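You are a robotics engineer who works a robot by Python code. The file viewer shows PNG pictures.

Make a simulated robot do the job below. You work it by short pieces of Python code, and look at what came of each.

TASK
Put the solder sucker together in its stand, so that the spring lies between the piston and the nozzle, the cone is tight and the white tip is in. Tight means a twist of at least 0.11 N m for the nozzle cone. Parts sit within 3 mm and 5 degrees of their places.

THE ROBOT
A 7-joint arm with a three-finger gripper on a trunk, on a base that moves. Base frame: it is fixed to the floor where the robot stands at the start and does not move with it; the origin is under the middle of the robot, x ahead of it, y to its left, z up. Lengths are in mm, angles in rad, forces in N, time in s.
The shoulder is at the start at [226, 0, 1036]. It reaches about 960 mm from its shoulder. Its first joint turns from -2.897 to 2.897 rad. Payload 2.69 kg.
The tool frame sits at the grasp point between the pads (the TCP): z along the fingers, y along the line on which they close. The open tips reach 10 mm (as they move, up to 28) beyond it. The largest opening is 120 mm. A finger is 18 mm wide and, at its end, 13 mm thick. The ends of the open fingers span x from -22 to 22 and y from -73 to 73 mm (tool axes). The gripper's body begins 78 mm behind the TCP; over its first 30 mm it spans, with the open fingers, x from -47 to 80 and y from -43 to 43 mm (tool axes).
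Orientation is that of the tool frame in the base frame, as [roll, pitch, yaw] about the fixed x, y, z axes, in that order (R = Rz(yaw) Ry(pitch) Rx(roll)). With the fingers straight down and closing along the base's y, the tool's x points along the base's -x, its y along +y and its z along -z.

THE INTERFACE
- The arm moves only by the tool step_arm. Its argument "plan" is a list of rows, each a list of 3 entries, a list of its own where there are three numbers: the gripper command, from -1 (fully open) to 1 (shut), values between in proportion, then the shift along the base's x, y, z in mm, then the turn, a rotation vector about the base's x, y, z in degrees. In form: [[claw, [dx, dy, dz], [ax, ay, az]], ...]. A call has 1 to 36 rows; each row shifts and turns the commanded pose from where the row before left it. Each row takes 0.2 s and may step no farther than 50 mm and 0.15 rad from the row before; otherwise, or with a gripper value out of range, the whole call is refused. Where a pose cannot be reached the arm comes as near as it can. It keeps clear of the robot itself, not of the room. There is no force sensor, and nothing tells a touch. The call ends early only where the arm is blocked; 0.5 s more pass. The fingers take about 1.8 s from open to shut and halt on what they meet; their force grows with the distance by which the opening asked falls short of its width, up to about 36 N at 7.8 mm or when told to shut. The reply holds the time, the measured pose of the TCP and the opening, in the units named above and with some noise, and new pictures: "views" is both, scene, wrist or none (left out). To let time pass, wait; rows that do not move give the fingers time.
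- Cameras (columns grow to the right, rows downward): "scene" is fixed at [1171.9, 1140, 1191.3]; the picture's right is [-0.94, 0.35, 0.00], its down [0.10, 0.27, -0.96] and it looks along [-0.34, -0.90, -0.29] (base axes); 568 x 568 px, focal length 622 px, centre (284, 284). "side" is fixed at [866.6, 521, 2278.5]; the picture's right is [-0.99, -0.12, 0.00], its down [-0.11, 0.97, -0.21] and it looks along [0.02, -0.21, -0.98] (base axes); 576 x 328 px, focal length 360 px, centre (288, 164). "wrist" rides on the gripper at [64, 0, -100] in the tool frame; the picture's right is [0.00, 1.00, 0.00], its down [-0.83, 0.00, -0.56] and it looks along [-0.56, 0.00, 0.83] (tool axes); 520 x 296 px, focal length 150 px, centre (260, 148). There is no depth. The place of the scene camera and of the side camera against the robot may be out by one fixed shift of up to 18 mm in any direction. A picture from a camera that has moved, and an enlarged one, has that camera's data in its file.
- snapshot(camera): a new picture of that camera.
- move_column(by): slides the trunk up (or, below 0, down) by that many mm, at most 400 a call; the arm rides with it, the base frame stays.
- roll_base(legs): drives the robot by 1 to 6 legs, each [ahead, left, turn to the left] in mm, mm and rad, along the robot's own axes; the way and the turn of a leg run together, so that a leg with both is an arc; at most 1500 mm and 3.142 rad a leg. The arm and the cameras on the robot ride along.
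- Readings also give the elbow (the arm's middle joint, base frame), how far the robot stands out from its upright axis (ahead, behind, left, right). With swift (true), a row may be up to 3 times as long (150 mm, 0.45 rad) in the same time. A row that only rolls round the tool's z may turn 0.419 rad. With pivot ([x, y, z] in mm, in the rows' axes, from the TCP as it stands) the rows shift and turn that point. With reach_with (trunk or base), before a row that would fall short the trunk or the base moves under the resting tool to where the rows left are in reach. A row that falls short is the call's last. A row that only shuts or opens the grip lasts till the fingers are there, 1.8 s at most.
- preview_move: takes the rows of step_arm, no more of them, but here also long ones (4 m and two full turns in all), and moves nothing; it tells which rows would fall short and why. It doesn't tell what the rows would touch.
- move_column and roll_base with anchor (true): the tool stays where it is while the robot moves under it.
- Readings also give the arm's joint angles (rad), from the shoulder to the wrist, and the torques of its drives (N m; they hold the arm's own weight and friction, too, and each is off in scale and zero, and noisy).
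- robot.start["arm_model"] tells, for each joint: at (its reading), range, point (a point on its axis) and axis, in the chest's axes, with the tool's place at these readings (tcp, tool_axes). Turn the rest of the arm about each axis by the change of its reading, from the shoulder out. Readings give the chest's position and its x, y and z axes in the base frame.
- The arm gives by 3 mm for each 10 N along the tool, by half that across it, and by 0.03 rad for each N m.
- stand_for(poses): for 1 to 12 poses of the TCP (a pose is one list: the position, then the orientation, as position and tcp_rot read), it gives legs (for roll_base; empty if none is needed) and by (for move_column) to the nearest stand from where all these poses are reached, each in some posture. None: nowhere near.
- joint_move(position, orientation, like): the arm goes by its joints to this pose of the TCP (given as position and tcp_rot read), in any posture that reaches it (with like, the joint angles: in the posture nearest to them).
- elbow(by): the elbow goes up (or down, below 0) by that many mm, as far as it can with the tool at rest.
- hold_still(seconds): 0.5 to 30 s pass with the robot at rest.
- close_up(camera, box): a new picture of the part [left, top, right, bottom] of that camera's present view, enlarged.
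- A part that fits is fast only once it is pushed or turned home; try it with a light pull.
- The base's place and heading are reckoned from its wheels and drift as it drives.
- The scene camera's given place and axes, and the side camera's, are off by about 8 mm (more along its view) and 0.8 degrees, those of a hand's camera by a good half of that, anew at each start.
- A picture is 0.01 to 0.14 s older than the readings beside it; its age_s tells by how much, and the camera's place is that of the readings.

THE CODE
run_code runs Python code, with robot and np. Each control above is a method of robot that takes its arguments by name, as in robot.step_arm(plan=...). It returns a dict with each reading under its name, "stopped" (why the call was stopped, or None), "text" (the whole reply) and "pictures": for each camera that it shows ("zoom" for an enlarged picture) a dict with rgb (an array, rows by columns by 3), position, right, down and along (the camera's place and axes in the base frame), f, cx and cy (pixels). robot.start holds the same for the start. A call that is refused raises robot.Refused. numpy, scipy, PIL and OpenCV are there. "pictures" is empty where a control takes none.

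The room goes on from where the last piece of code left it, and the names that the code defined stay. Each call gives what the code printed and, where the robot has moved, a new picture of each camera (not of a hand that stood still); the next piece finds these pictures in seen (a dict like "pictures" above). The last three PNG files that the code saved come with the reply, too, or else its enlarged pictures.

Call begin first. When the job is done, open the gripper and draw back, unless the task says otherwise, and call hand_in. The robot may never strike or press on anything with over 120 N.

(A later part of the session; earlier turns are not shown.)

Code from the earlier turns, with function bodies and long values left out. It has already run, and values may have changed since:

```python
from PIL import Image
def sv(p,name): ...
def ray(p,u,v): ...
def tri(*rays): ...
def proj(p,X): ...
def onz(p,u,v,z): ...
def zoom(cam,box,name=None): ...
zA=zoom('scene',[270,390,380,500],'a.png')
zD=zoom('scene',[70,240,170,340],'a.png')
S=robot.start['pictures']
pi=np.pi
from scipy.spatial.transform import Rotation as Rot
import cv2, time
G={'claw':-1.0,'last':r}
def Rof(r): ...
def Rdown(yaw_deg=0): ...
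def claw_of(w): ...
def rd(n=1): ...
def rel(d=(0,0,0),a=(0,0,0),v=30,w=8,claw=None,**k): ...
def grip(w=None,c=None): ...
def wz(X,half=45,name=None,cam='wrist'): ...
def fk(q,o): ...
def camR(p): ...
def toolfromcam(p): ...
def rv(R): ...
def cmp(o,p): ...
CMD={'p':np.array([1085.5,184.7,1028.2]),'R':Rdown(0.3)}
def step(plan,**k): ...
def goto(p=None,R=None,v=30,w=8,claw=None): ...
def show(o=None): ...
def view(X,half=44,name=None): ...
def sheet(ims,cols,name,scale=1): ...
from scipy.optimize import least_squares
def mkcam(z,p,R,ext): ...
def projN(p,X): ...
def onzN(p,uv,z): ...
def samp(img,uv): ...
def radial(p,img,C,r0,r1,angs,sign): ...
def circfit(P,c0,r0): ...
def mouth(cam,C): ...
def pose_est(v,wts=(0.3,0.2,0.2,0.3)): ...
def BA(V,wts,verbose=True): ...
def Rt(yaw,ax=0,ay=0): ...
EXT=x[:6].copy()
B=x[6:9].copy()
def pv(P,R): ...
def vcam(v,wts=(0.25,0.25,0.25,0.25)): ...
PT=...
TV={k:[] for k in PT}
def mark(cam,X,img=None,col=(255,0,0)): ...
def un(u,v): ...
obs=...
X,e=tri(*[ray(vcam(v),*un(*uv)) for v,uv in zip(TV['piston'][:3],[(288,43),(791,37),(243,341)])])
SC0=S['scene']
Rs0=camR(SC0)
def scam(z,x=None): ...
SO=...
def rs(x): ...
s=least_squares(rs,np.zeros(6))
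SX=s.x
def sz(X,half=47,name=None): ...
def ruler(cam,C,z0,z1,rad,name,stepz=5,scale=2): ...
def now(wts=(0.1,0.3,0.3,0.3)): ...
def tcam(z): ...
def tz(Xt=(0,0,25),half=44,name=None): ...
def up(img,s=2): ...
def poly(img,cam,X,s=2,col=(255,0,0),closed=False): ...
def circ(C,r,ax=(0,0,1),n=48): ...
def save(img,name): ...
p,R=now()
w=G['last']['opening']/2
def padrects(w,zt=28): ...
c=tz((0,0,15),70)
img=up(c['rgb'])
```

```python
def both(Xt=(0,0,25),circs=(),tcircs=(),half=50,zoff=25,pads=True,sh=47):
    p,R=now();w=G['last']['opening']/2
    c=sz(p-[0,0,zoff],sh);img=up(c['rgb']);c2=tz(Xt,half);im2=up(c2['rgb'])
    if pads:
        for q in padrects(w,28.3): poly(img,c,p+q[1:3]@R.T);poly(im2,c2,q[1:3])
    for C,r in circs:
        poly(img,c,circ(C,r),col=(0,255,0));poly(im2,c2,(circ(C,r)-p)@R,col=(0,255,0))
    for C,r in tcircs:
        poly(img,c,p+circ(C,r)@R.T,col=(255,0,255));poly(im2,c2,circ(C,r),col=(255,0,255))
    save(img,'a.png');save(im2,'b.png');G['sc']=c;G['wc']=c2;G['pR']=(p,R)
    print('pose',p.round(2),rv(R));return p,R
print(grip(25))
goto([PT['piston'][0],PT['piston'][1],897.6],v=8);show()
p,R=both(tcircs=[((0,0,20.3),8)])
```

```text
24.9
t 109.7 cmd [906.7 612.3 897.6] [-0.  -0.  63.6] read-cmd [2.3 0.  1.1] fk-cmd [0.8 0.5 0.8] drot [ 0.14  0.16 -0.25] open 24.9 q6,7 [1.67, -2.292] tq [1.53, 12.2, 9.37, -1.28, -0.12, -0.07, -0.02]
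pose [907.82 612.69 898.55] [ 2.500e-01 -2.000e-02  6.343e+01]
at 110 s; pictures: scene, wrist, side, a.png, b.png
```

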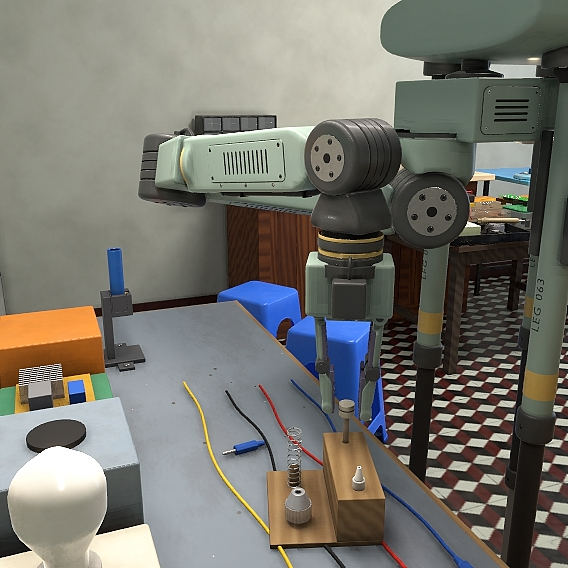

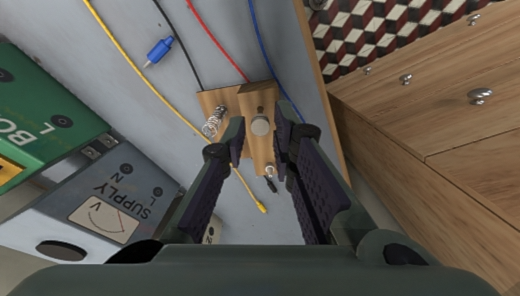

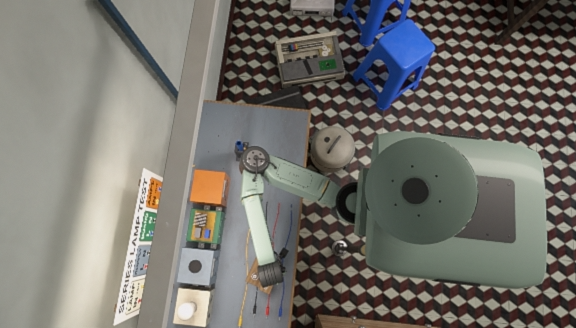

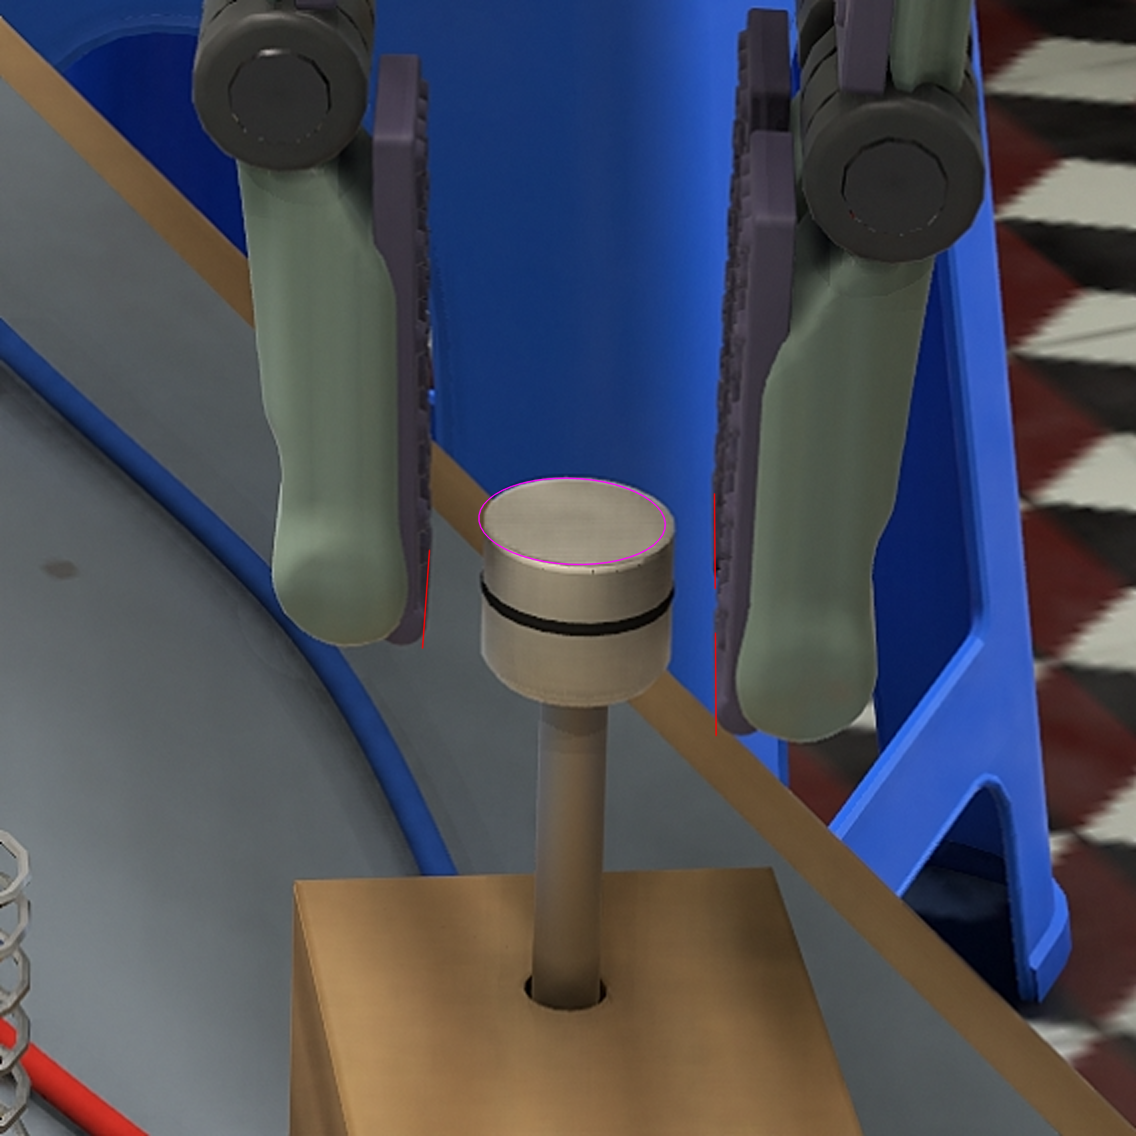

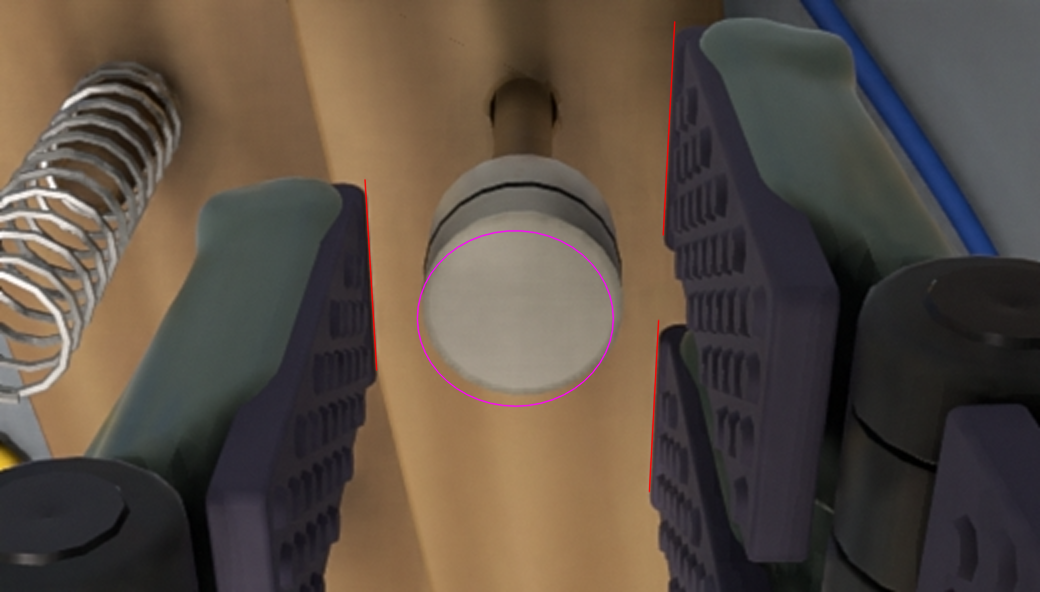

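```python
def t3(us,uw):
    p,R=G['pR'];o,d=ray(G['sc'],us[0]/2+.25,us[1]/2+.25);r1=(R.T@(o-p),R.T@d);r2=ray(G['wc'],uw[0]/2+.25,uw[1]/2+.25)
    X,e=tri(r1,r2);return X,e
X,e=t3((579,525),(522,301));print(X,e)
p,R=G['pR']
d=R@(X-[0,0,20.3]);print(d)
rel(d);show()
p,R=both(tcircs=[((0,0,20.3),8.2)])
```

```text
[ 1.28096863  0.61541205 21.3687756 ] [0.0, 0.0]
[-1.12554672 -0.86639148 -1.06976833]
t 110.4 cmd [905.6 611.4 896.5] [-0.  -0.  63.6] read-cmd [1.3 0.7 0.9] fk-cmd [-0.1  0.1  0.7] drot [ 0.25  0.11 -0.25] open 24.9 q6,7 [1.669, -2.288] tq [1.44, 12.85, 9.87, -1.51, -0.1, -0.06, -0.02]
pose [906.18 611.92 897.78] [ 2.400e-01 -1.000e-02  6.341e+01]
at 111 s; pictures: scene, wrist, side, a.png, b.png
```

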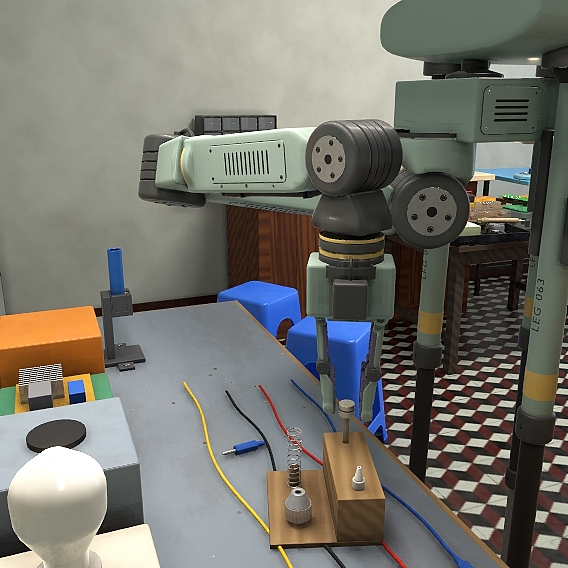

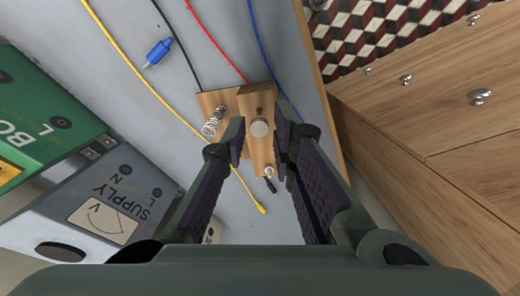

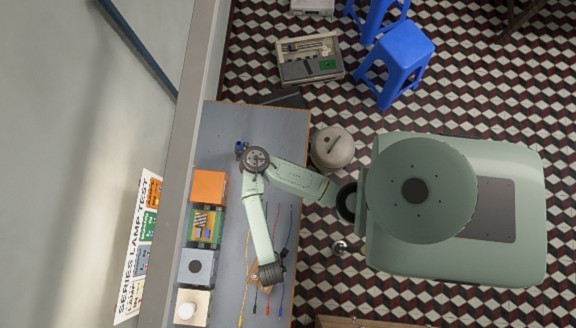

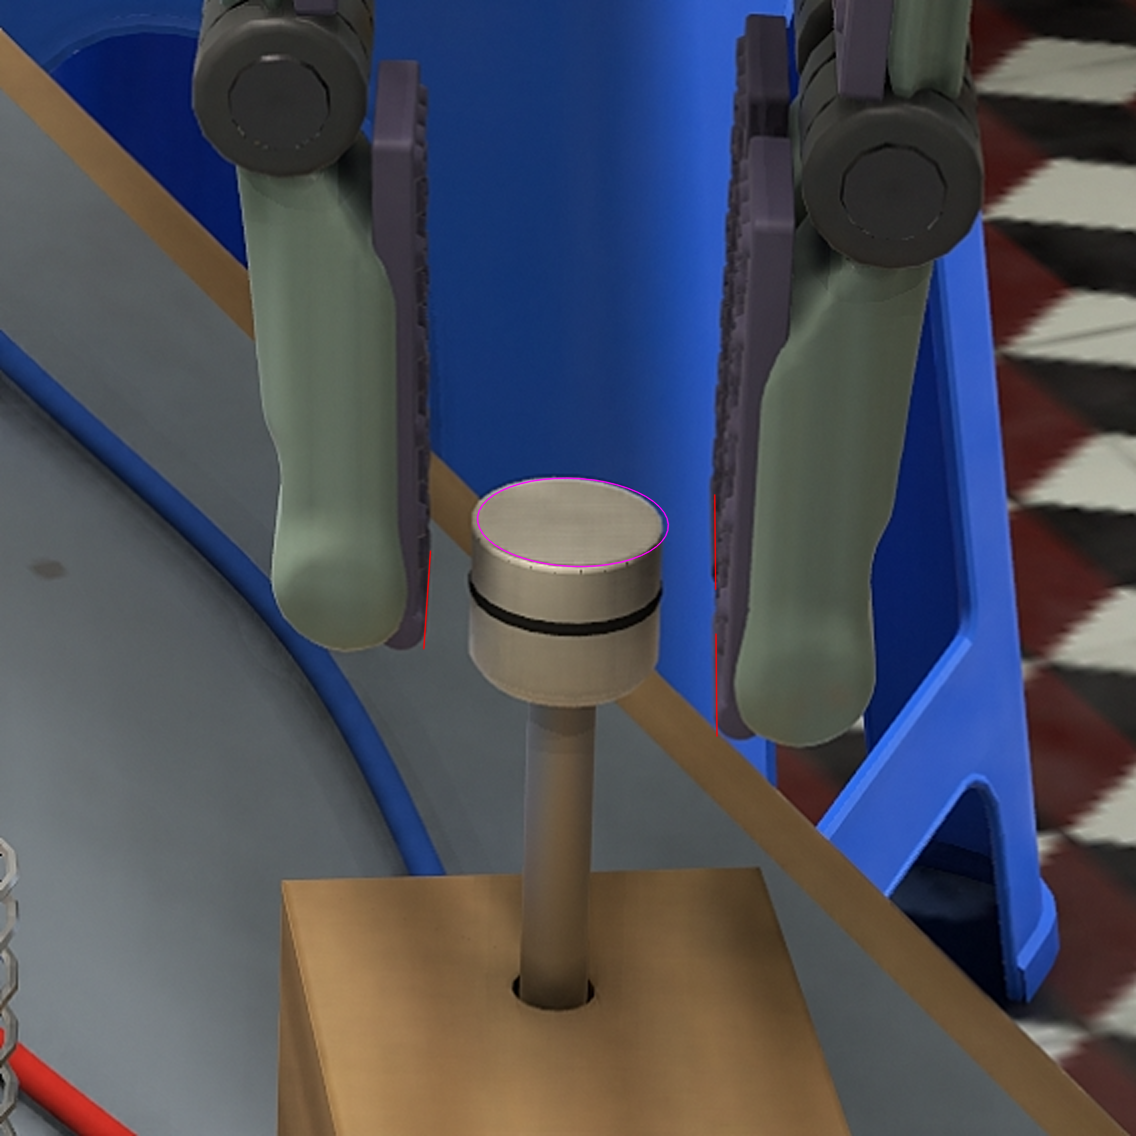

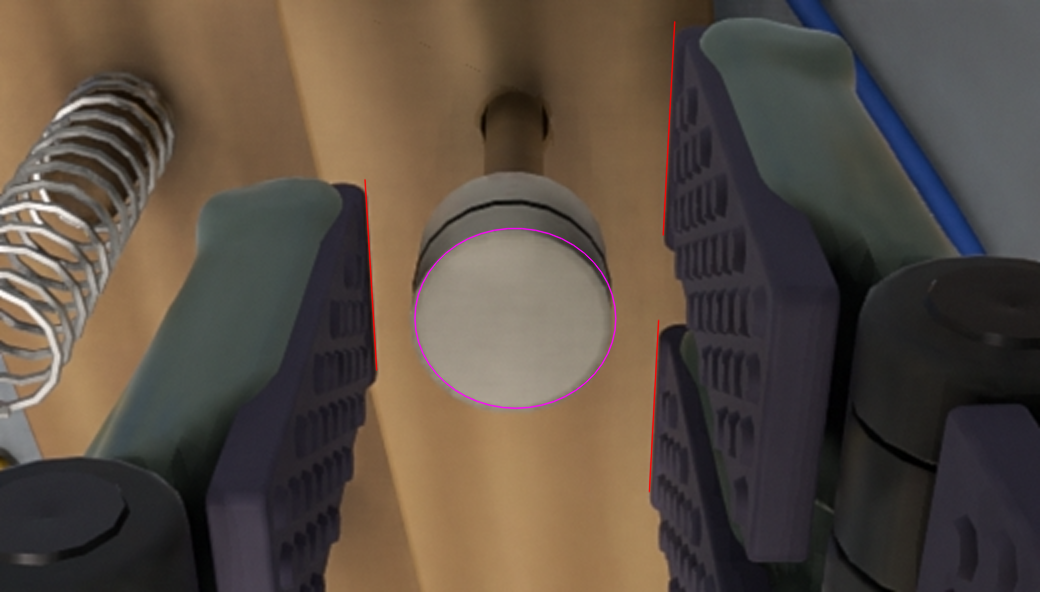

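```python
rel(R@np.array([0,-0.6,0]))
print(grip(19));print(grip(11));show()
p,R=both(tcircs=[((0,0,20.3),8.2)])
```

```text
18.7
15.4
t 112.8 cmd [906.1 611.1 896.5] [-0.  -0.  63.6] read-cmd [1.  1.  0.9] fk-cmd [-0.   0.6  0.9] drot [ 0.25  0.11 -0.25] open 15.4 q6,7 [1.669, -2.288] tq [1.03, 12.54, 9.83, -1.61, 0.01, 0.05, -0.01]
pose [906.26 611.92 897.78] [ 2.40e-01 -1.00e-02  6.34e+01]
at 113 s; pictures: scene, wrist, side, a.png, b.png
```

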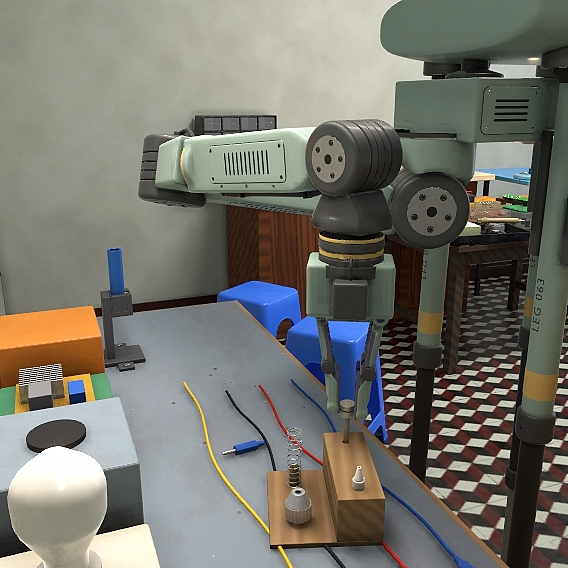

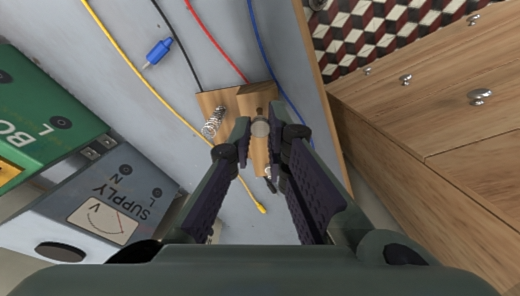

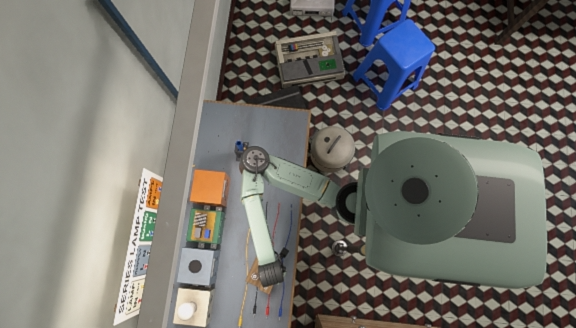

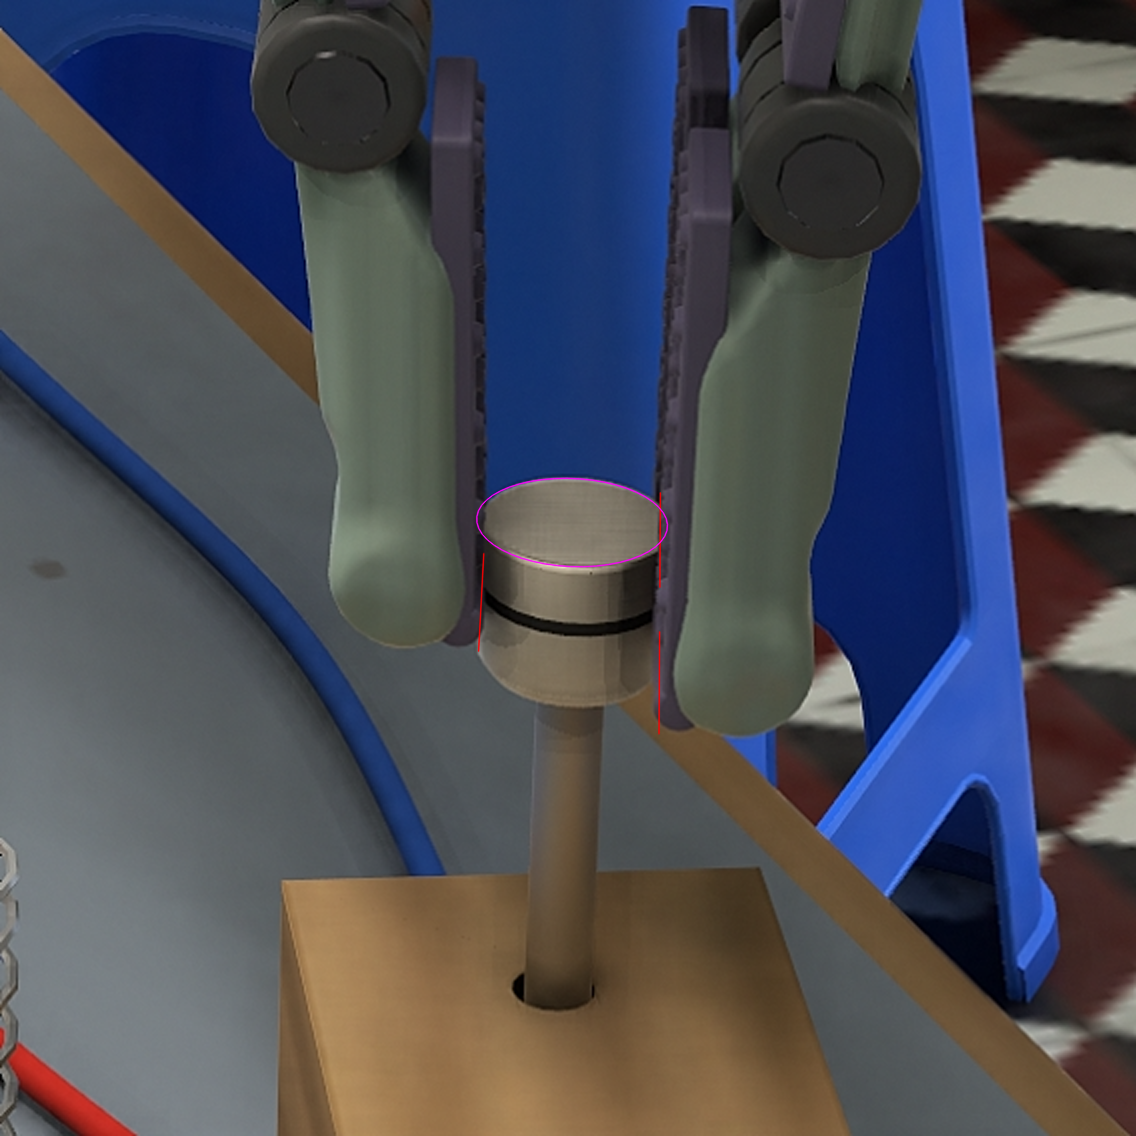

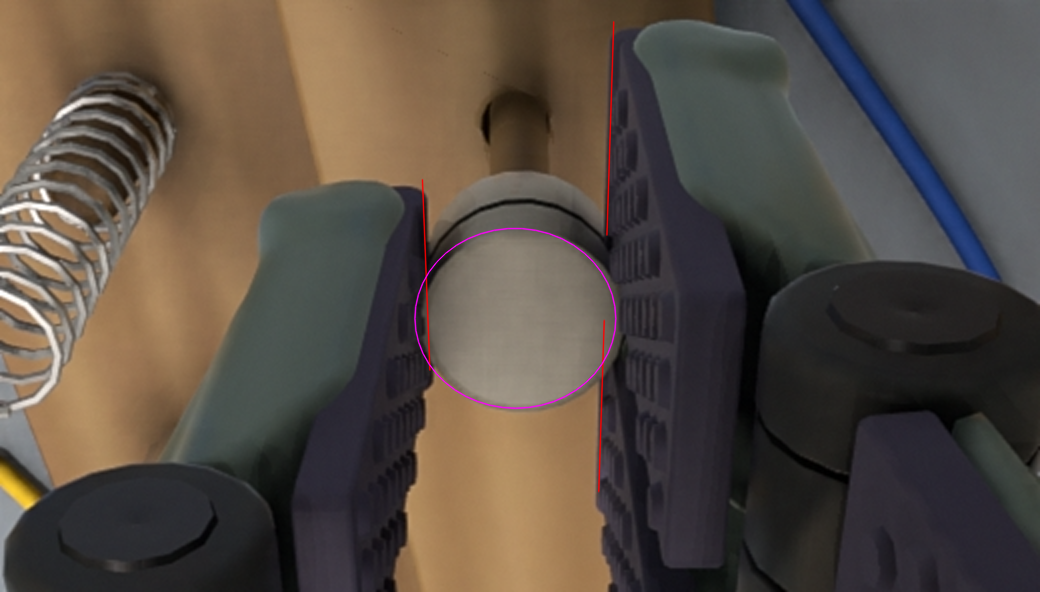

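```python
rel([0,0,12],v=3);show()
c1=sz(PT['piston']-[0,0,35],60)
rel([0,0,60],v=6);show()
p,R=both(Xt=(0,0,50),tcircs=[((0,0.5,20.3),8.2),((0,0.5,110),2.8)],zoff=65,sh=70)
save(c1['rgb'].astype('uint8'),'c.png')
```

```text
t 114.3 cmd [906.1 611.1 908.5] [-0.  -0.  63.6] read-cmd [ 2.4  0.9 -0.3] fk-cmd [ 0.4  0.4 -0. ] drot [ 0.22  0.18 -0.31] open 15.4 q6,7 [1.682, -2.293] tq [0.74, 13.18, 9.93, -1.89, -0.02, 0.09, -0.04]
t 116.6 cmd [906.1 611.1 968.5] [-0.  -0.  63.6] read-cmd [0.7 1.1 0.9] fk-cmd [-0.2  2.2  1.1] drot [ 0.17  0.08 -0.31] open 15.4 q6,7 [1.696, -2.33] tq [0.62, 12.44, 9.83, -3.31, 0.01, 0.13, 0.08]
pose [906.76 612.34 969.78] [ 1.90e-01 -5.00e-02  6.34e+01]
at 117 s; pictures: scene, wrist, side, a.png, b.png, c.png
```

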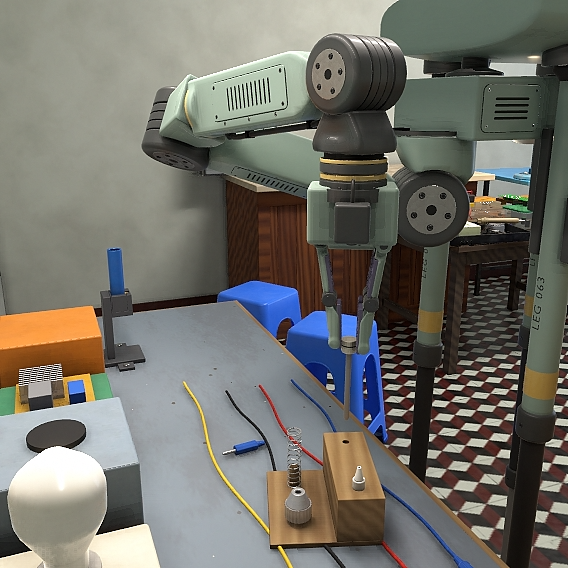

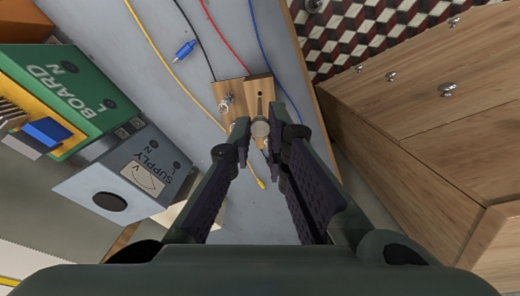

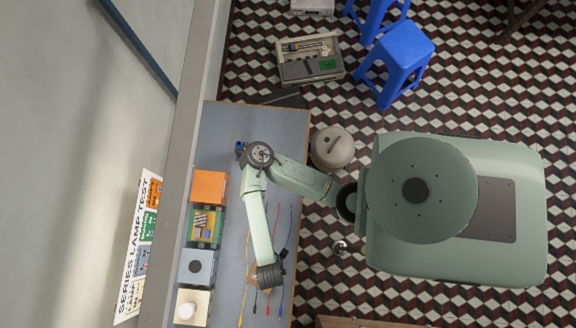

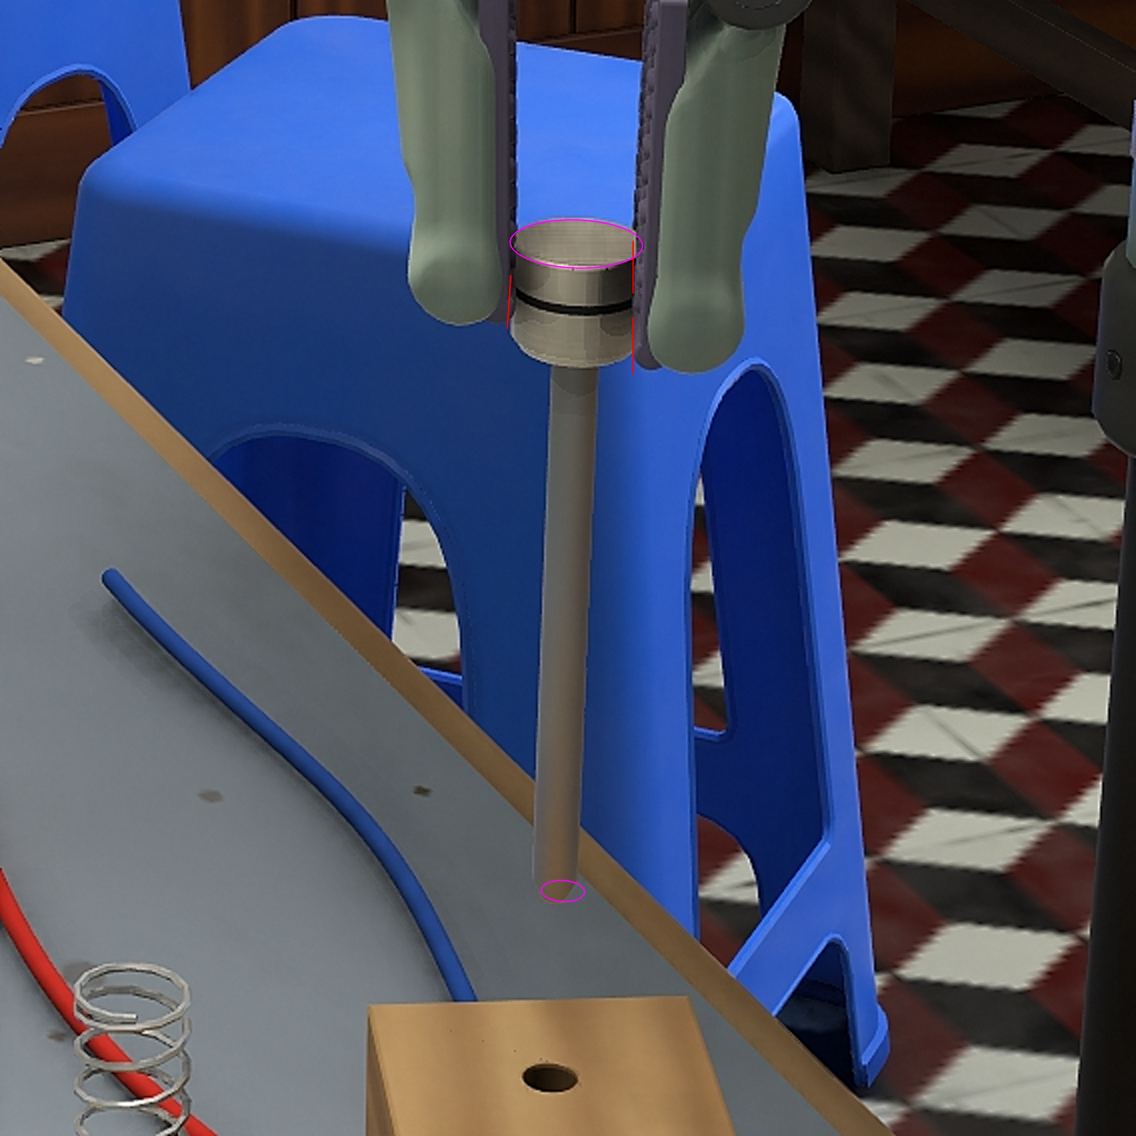

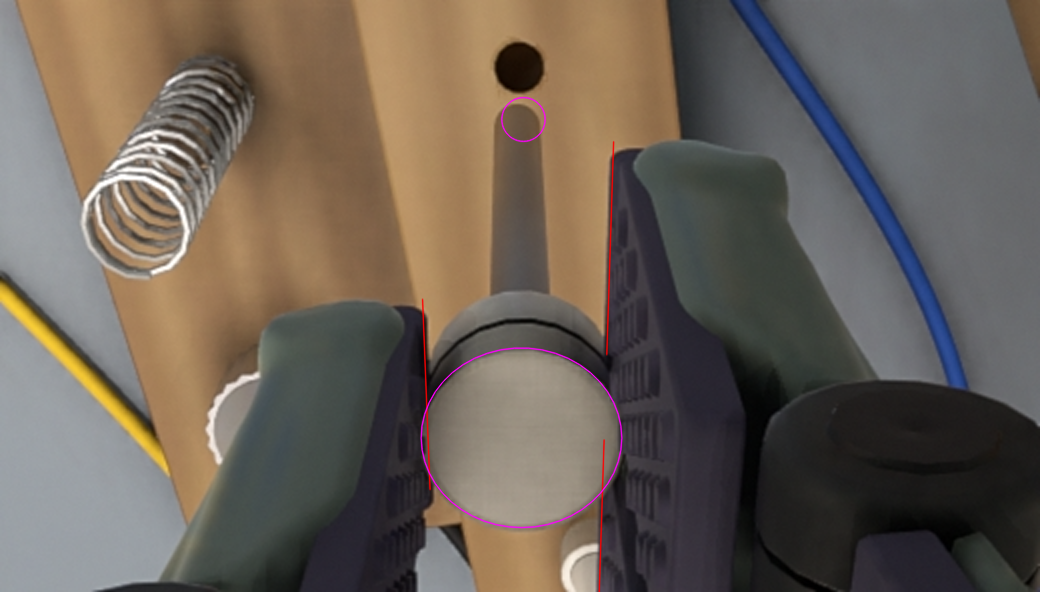

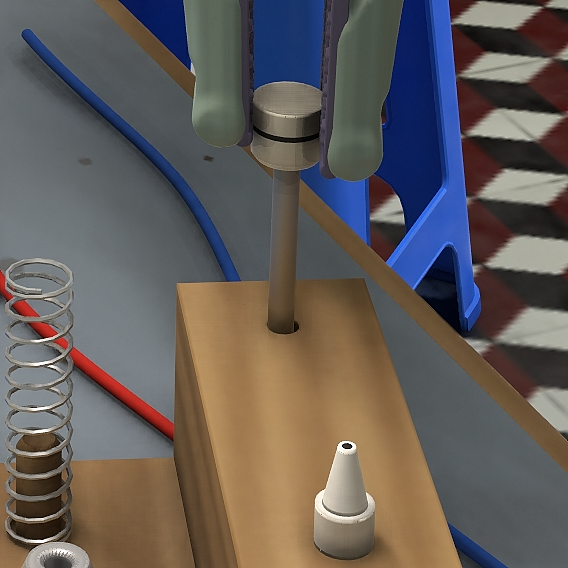

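```python
goto([930,580,1040],Rdown(0),v=20,w=7);show()
print(pv([B[0],B[1],1090],Rdown(-94.5)))
goto([1000,400,1090],Rdown(-50),v=25,w=7);show()
goto([B[0],B[1],1090],Rdown(-94.5),v=25,w=7);show()
p,R=both(Xt=(0,0,70),circs=[(B,10.8)],tcircs=[((0,0.5,20.3),8.2),((0,-0.3,108),2.8)],zoff=80,sh=50)
```

```text
t 119.5 cmd [ 930.  580. 1040.] [ 0.  0. -0.] read-cmd [ 1.2  0.8 -0.6] fk-cmd [ 2.1 -0.  -2.3] drot [ 0.21 -0.23 -0.09] open 15.4 q6,7 [1.733, -1.401] tq [1.07, 10.96, 8.85, -3.69, -0.08, -0.02, -0.1]
every row is in reach
t 121.6 cmd [1000.  400. 1090.] [  0.  -0. -50.] read-cmd [1.1 0.2 1.2] fk-cmd [ 2.8  0.5 -0.6] drot [ 0.24 -0.29 -0.17] open 10.4 q6,7 [1.871, -1.084] tq [1.31, 11.44, 8.53, -3.82, -0.09, 0.09, -0.04]
t 124.1 cmd [1093.2  172.9 1090. ] [ -0.    0.  -94.5] read-cmd [ 2.7  0.2 -0.1] fk-cmd [ 1.4  0.6 -1.1] drot [ 0.11 -0.03 -0.01] open 10.4 q6,7 [1.946, -1.037] tq [1.56, 15.55, 10.14, -2.1, -0.11, -0.09, 0.0]
pose [1094.94  173.92 1089.81] [  0.31  -0.1  -94.49]
at 124 s; pictures: scene, wrist, side, a.png, b.png
```

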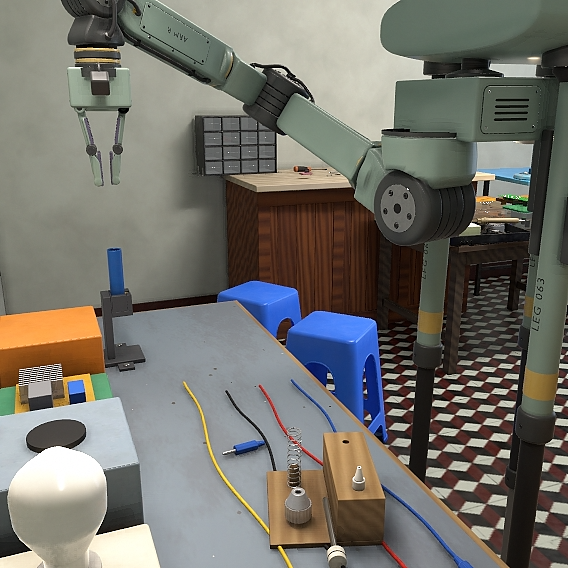

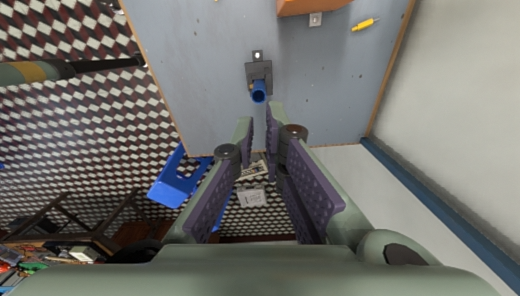

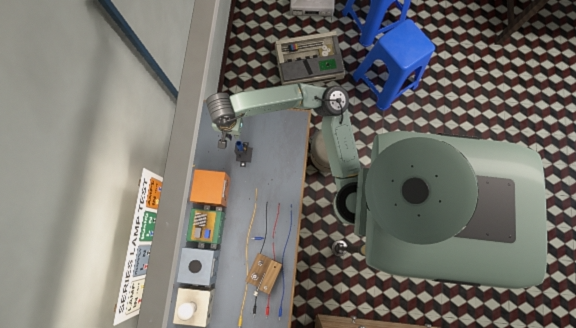

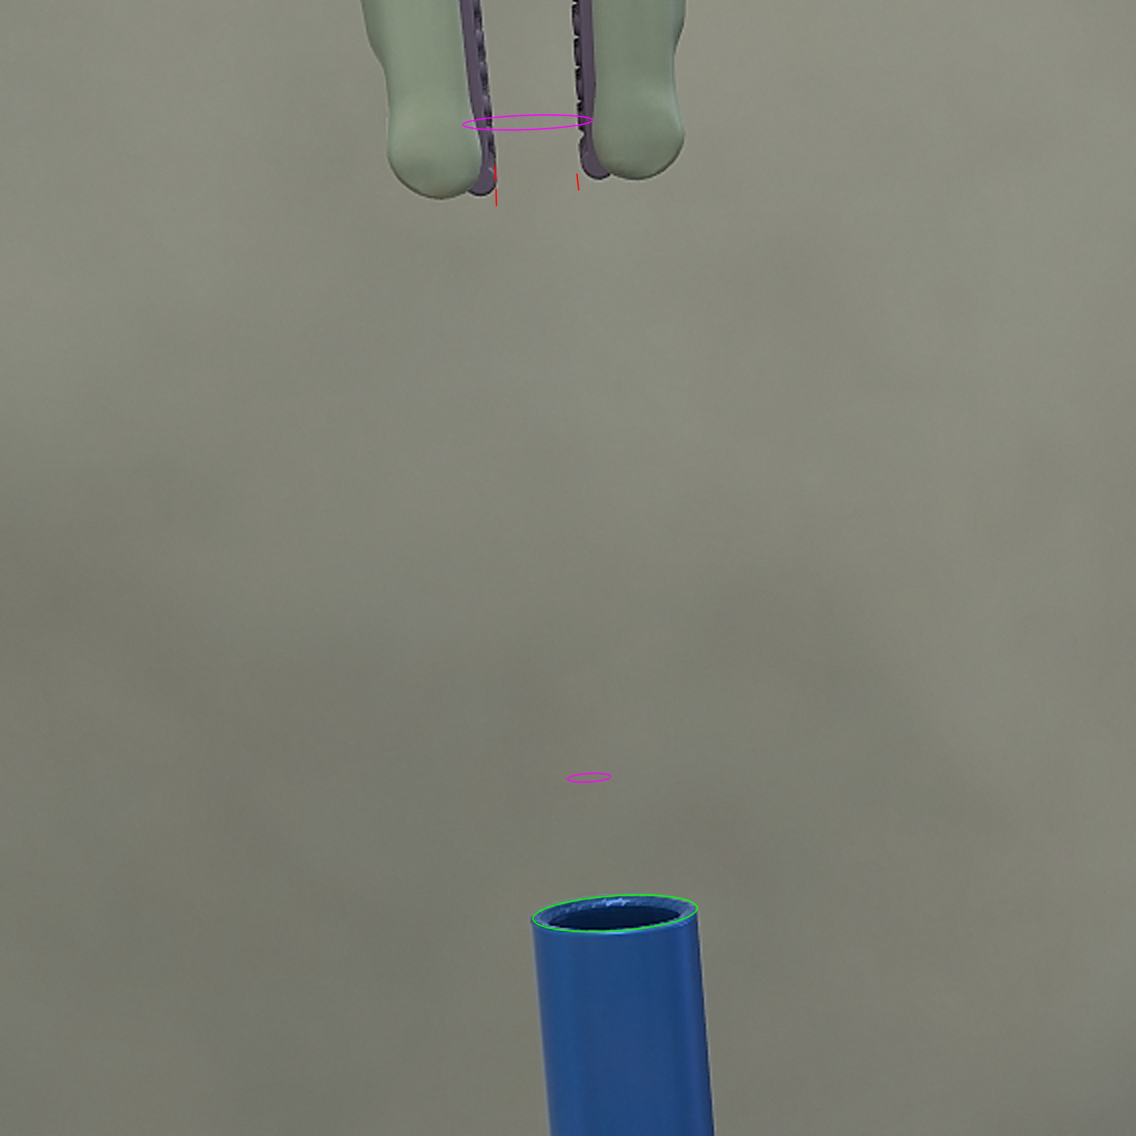

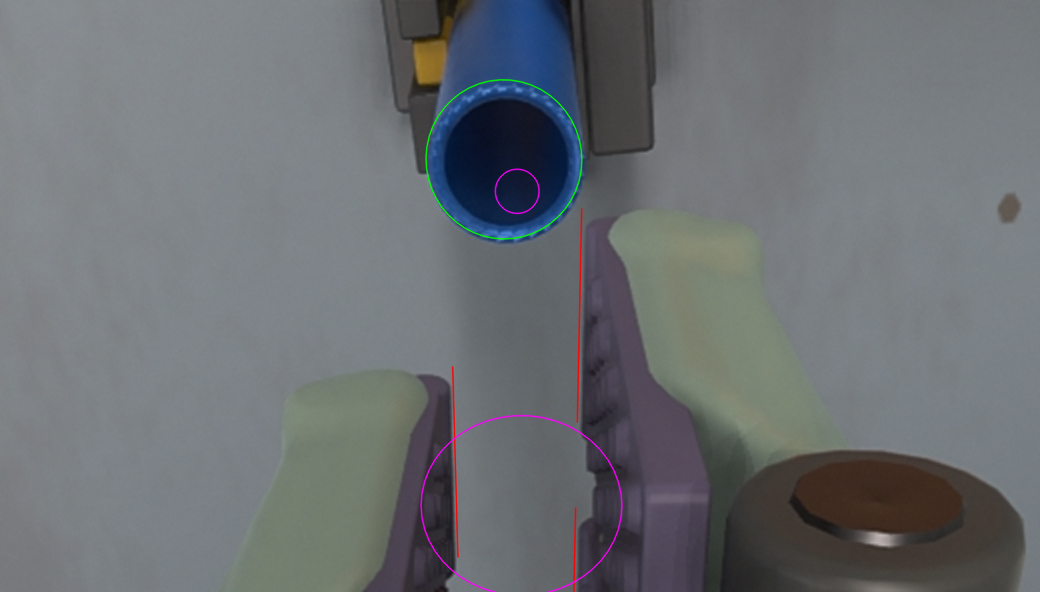

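```python
zoom('scene',[255,420,403,568],'a.png');zoom('side',[220,245,316,305],'b.png');zoom('scene',[290,474,384,568],'c.png')
```

```text
at 124 s; pictures: a.png, b.png, c.png
```

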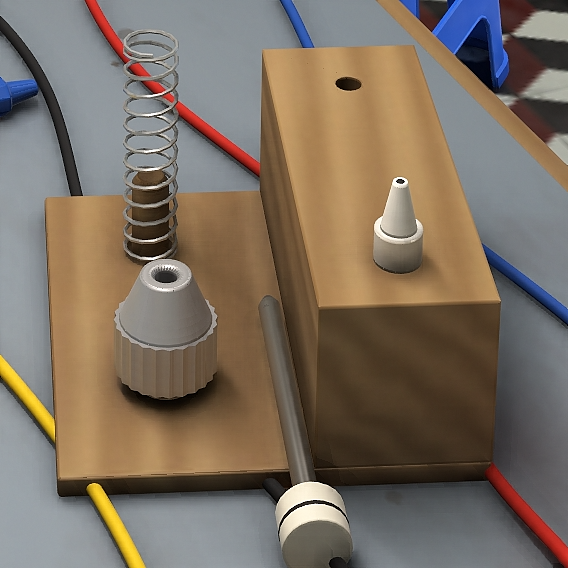

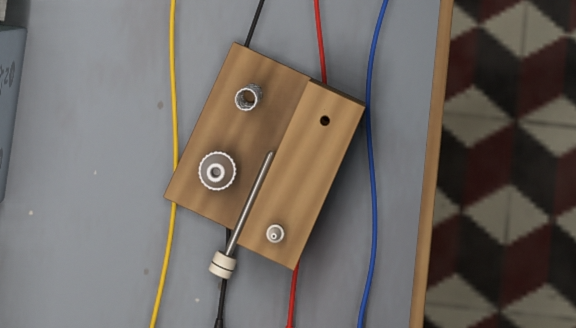

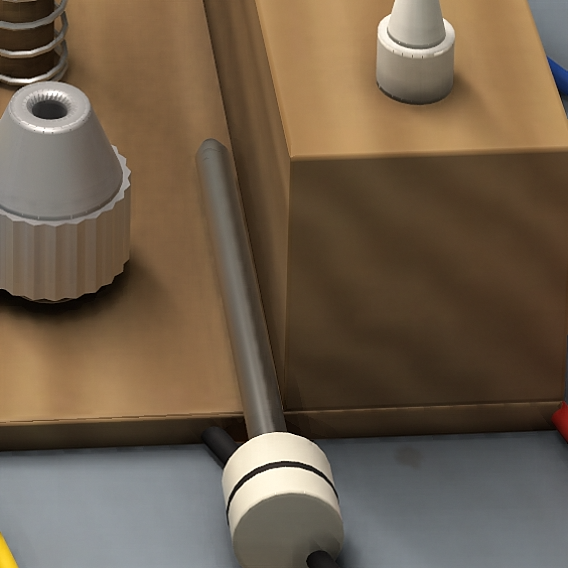

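```python
print(grip(60))
goto([1020,420,1040],Rdown(-100));goto([970,690,930],Rdown(-107));show()
H0=np.array([970.,712,789])
LV=[]
for (px,py,pz,yaw) in ((965,690,905,-107),(975,735,905,-107),(965,705,905,-170),(975,705,905,-30)):
    goto([px,py,pz],Rdown(yaw));LV.append(view(H0+[-6,-20,0],55))
sheet([mark(vcam(v),H0) for v in LV],2,'a.png',1.4)
```

```text
59.5
t 130.7 cmd [970. 690. 930.] [  -0.    0. -107.] read-cmd [ 2.   1.5 -1.6] fk-cmd [ 3.4  2.3 -1.9] drot [-0.08 -0.07 -0.23] open 59.5 q6,7 [1.536, 0.476] tq [1.24, 14.41, 11.13, -2.21, -0.1, -0.01, -0.06]
at 139 s; pictures: scene, wrist, side, a.png
```

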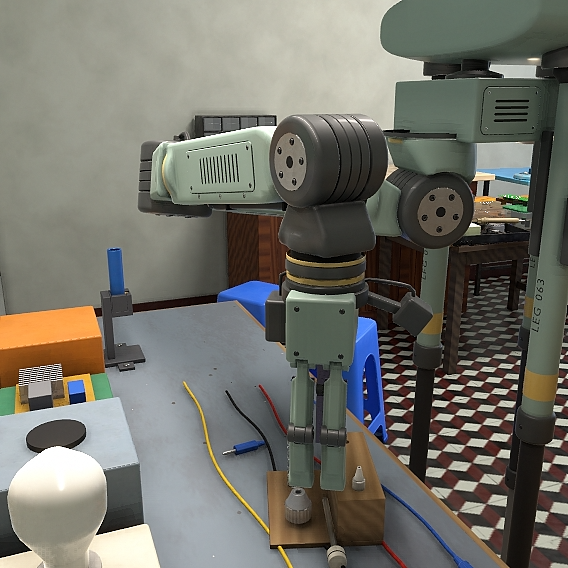

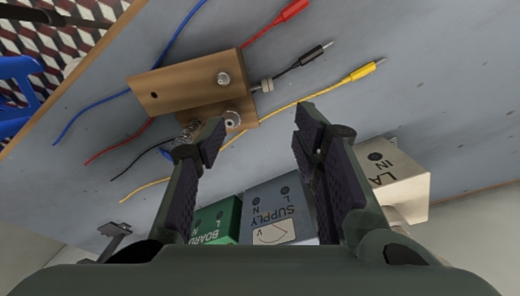

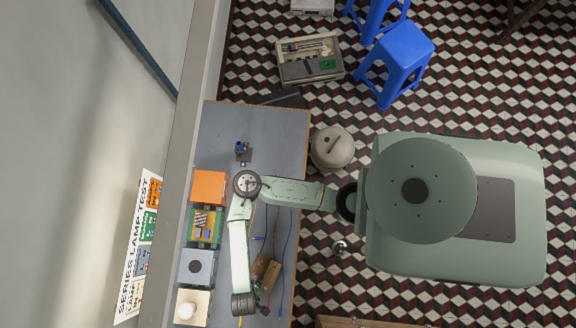

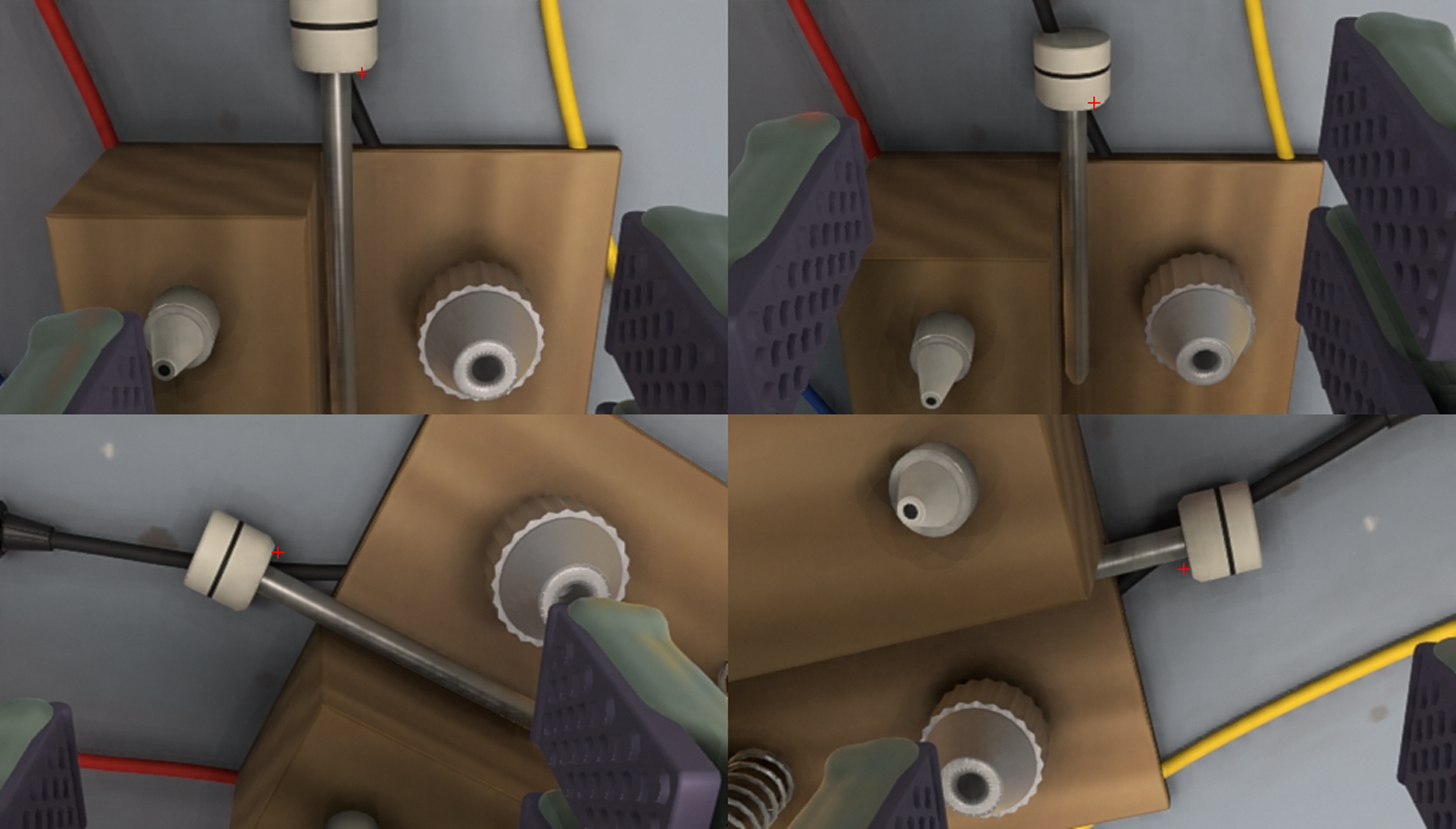

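```python
def un2(u,v): return ((u%728+0.5)/1.4,(v%414.5+0.5)/1.4)
C=[vcam(v) for v in LV]
def T(pairs): 
    X,e=tri(*[ray(C[i],*un2(*uv)) for i,uv in pairs]);return X,e
Hc,e=T([(1,(1072,70)),(2,(229,560)),(3,(1221,531))]);print('head',Hc.round(1),e)
print('tip',T([(0,(164,370)),(1,(931,401)),(3,(909,511))]),PT['tip'])
print('cone',T([(0,(485,371)),(1,(1206,361)),(3,(970,788))]),PT['cone'])
print('tray corner',T([(0,(620,150)),(1,(1323,160)),(3,(1169,808))]))
print('block corner',T([(0,(305,217)),(1,(1050,259)),(2,(323,705)),(3,(1089,597))]))
print('spot',T([(2,(109,451)),(3,(1370,524))]),T([(0,(230,121)),(2,(160,538)),(3,(1290,488))]))
def plane(c,a,b):
    o,d1=ray(c,*a);_,d2=ray(c,*b);n=np.cross(d1,d2);return o,n/np.linalg.norm(n)
PL=[plane(C[0],un2(337,80),un2(343,400)),plane(C[1],un2(1073,115),un2(1076,375)),plane(C[2],un2(268,581),un2(530,715)),plane(C[3],un2(1183,541),un2(1100,561))]
N=np.array([n for o,n in PL]);u=np.linalg.svd(N)[2][-1];u*=-np.sign(u[1]);print('dir',u,np.degrees(np.arctan2(u[1],u[0])),np.degrees(np.arcsin(u[2])),[round(float((Hc-o)@n),2) for o,n in PL])
U=u
ims=[]
for c in C:
    img=up(c['rgb'])
    for s_,r_ in ((-6.2,8.2),(6.2,8.2),(30,3),(80,3)): poly(img,c,circ(Hc+s_*u,r_,u))
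    ims.append(img)
sheet(ims,2,'a.png',0.7)
```

```text
head [967.5 721.8 791.2] [0.7, 0.2, 0.7]
tip (array([931.00673803, 690.12605529, 854.23699208]), [0.1, 0.6, 0.4]) [931.1325345  689.8784526  854.45830709]
cone (array([979.28793495, 657.17514767, 818.5735543 ]), [0.4, 0.7, 0.4]) [979.02530222 657.05509684 818.72052146]
tray corner (array([1016.69240569,  681.68936705,  786.25656998]), [0.3, 0.3, 0.0])
block corner (array([957.10403237, 700.8412908 , 832.98771028]), [0.1, 0.7, 0.6, 0.5])
spot (array([982.5429158 , 748.6621766 , 783.89085296]), [0.3, 0.3]) (array([962.82803892, 729.55271392, 828.12315028]), [16.8, 16.1, 8.4])
dir [-0.29579123 -0.95523168  0.00632307] -107.2053436972851 0.36228766946219565 [0.52, 0.78, -0.31, -0.42]
at 139 s; pictures: a.png
```

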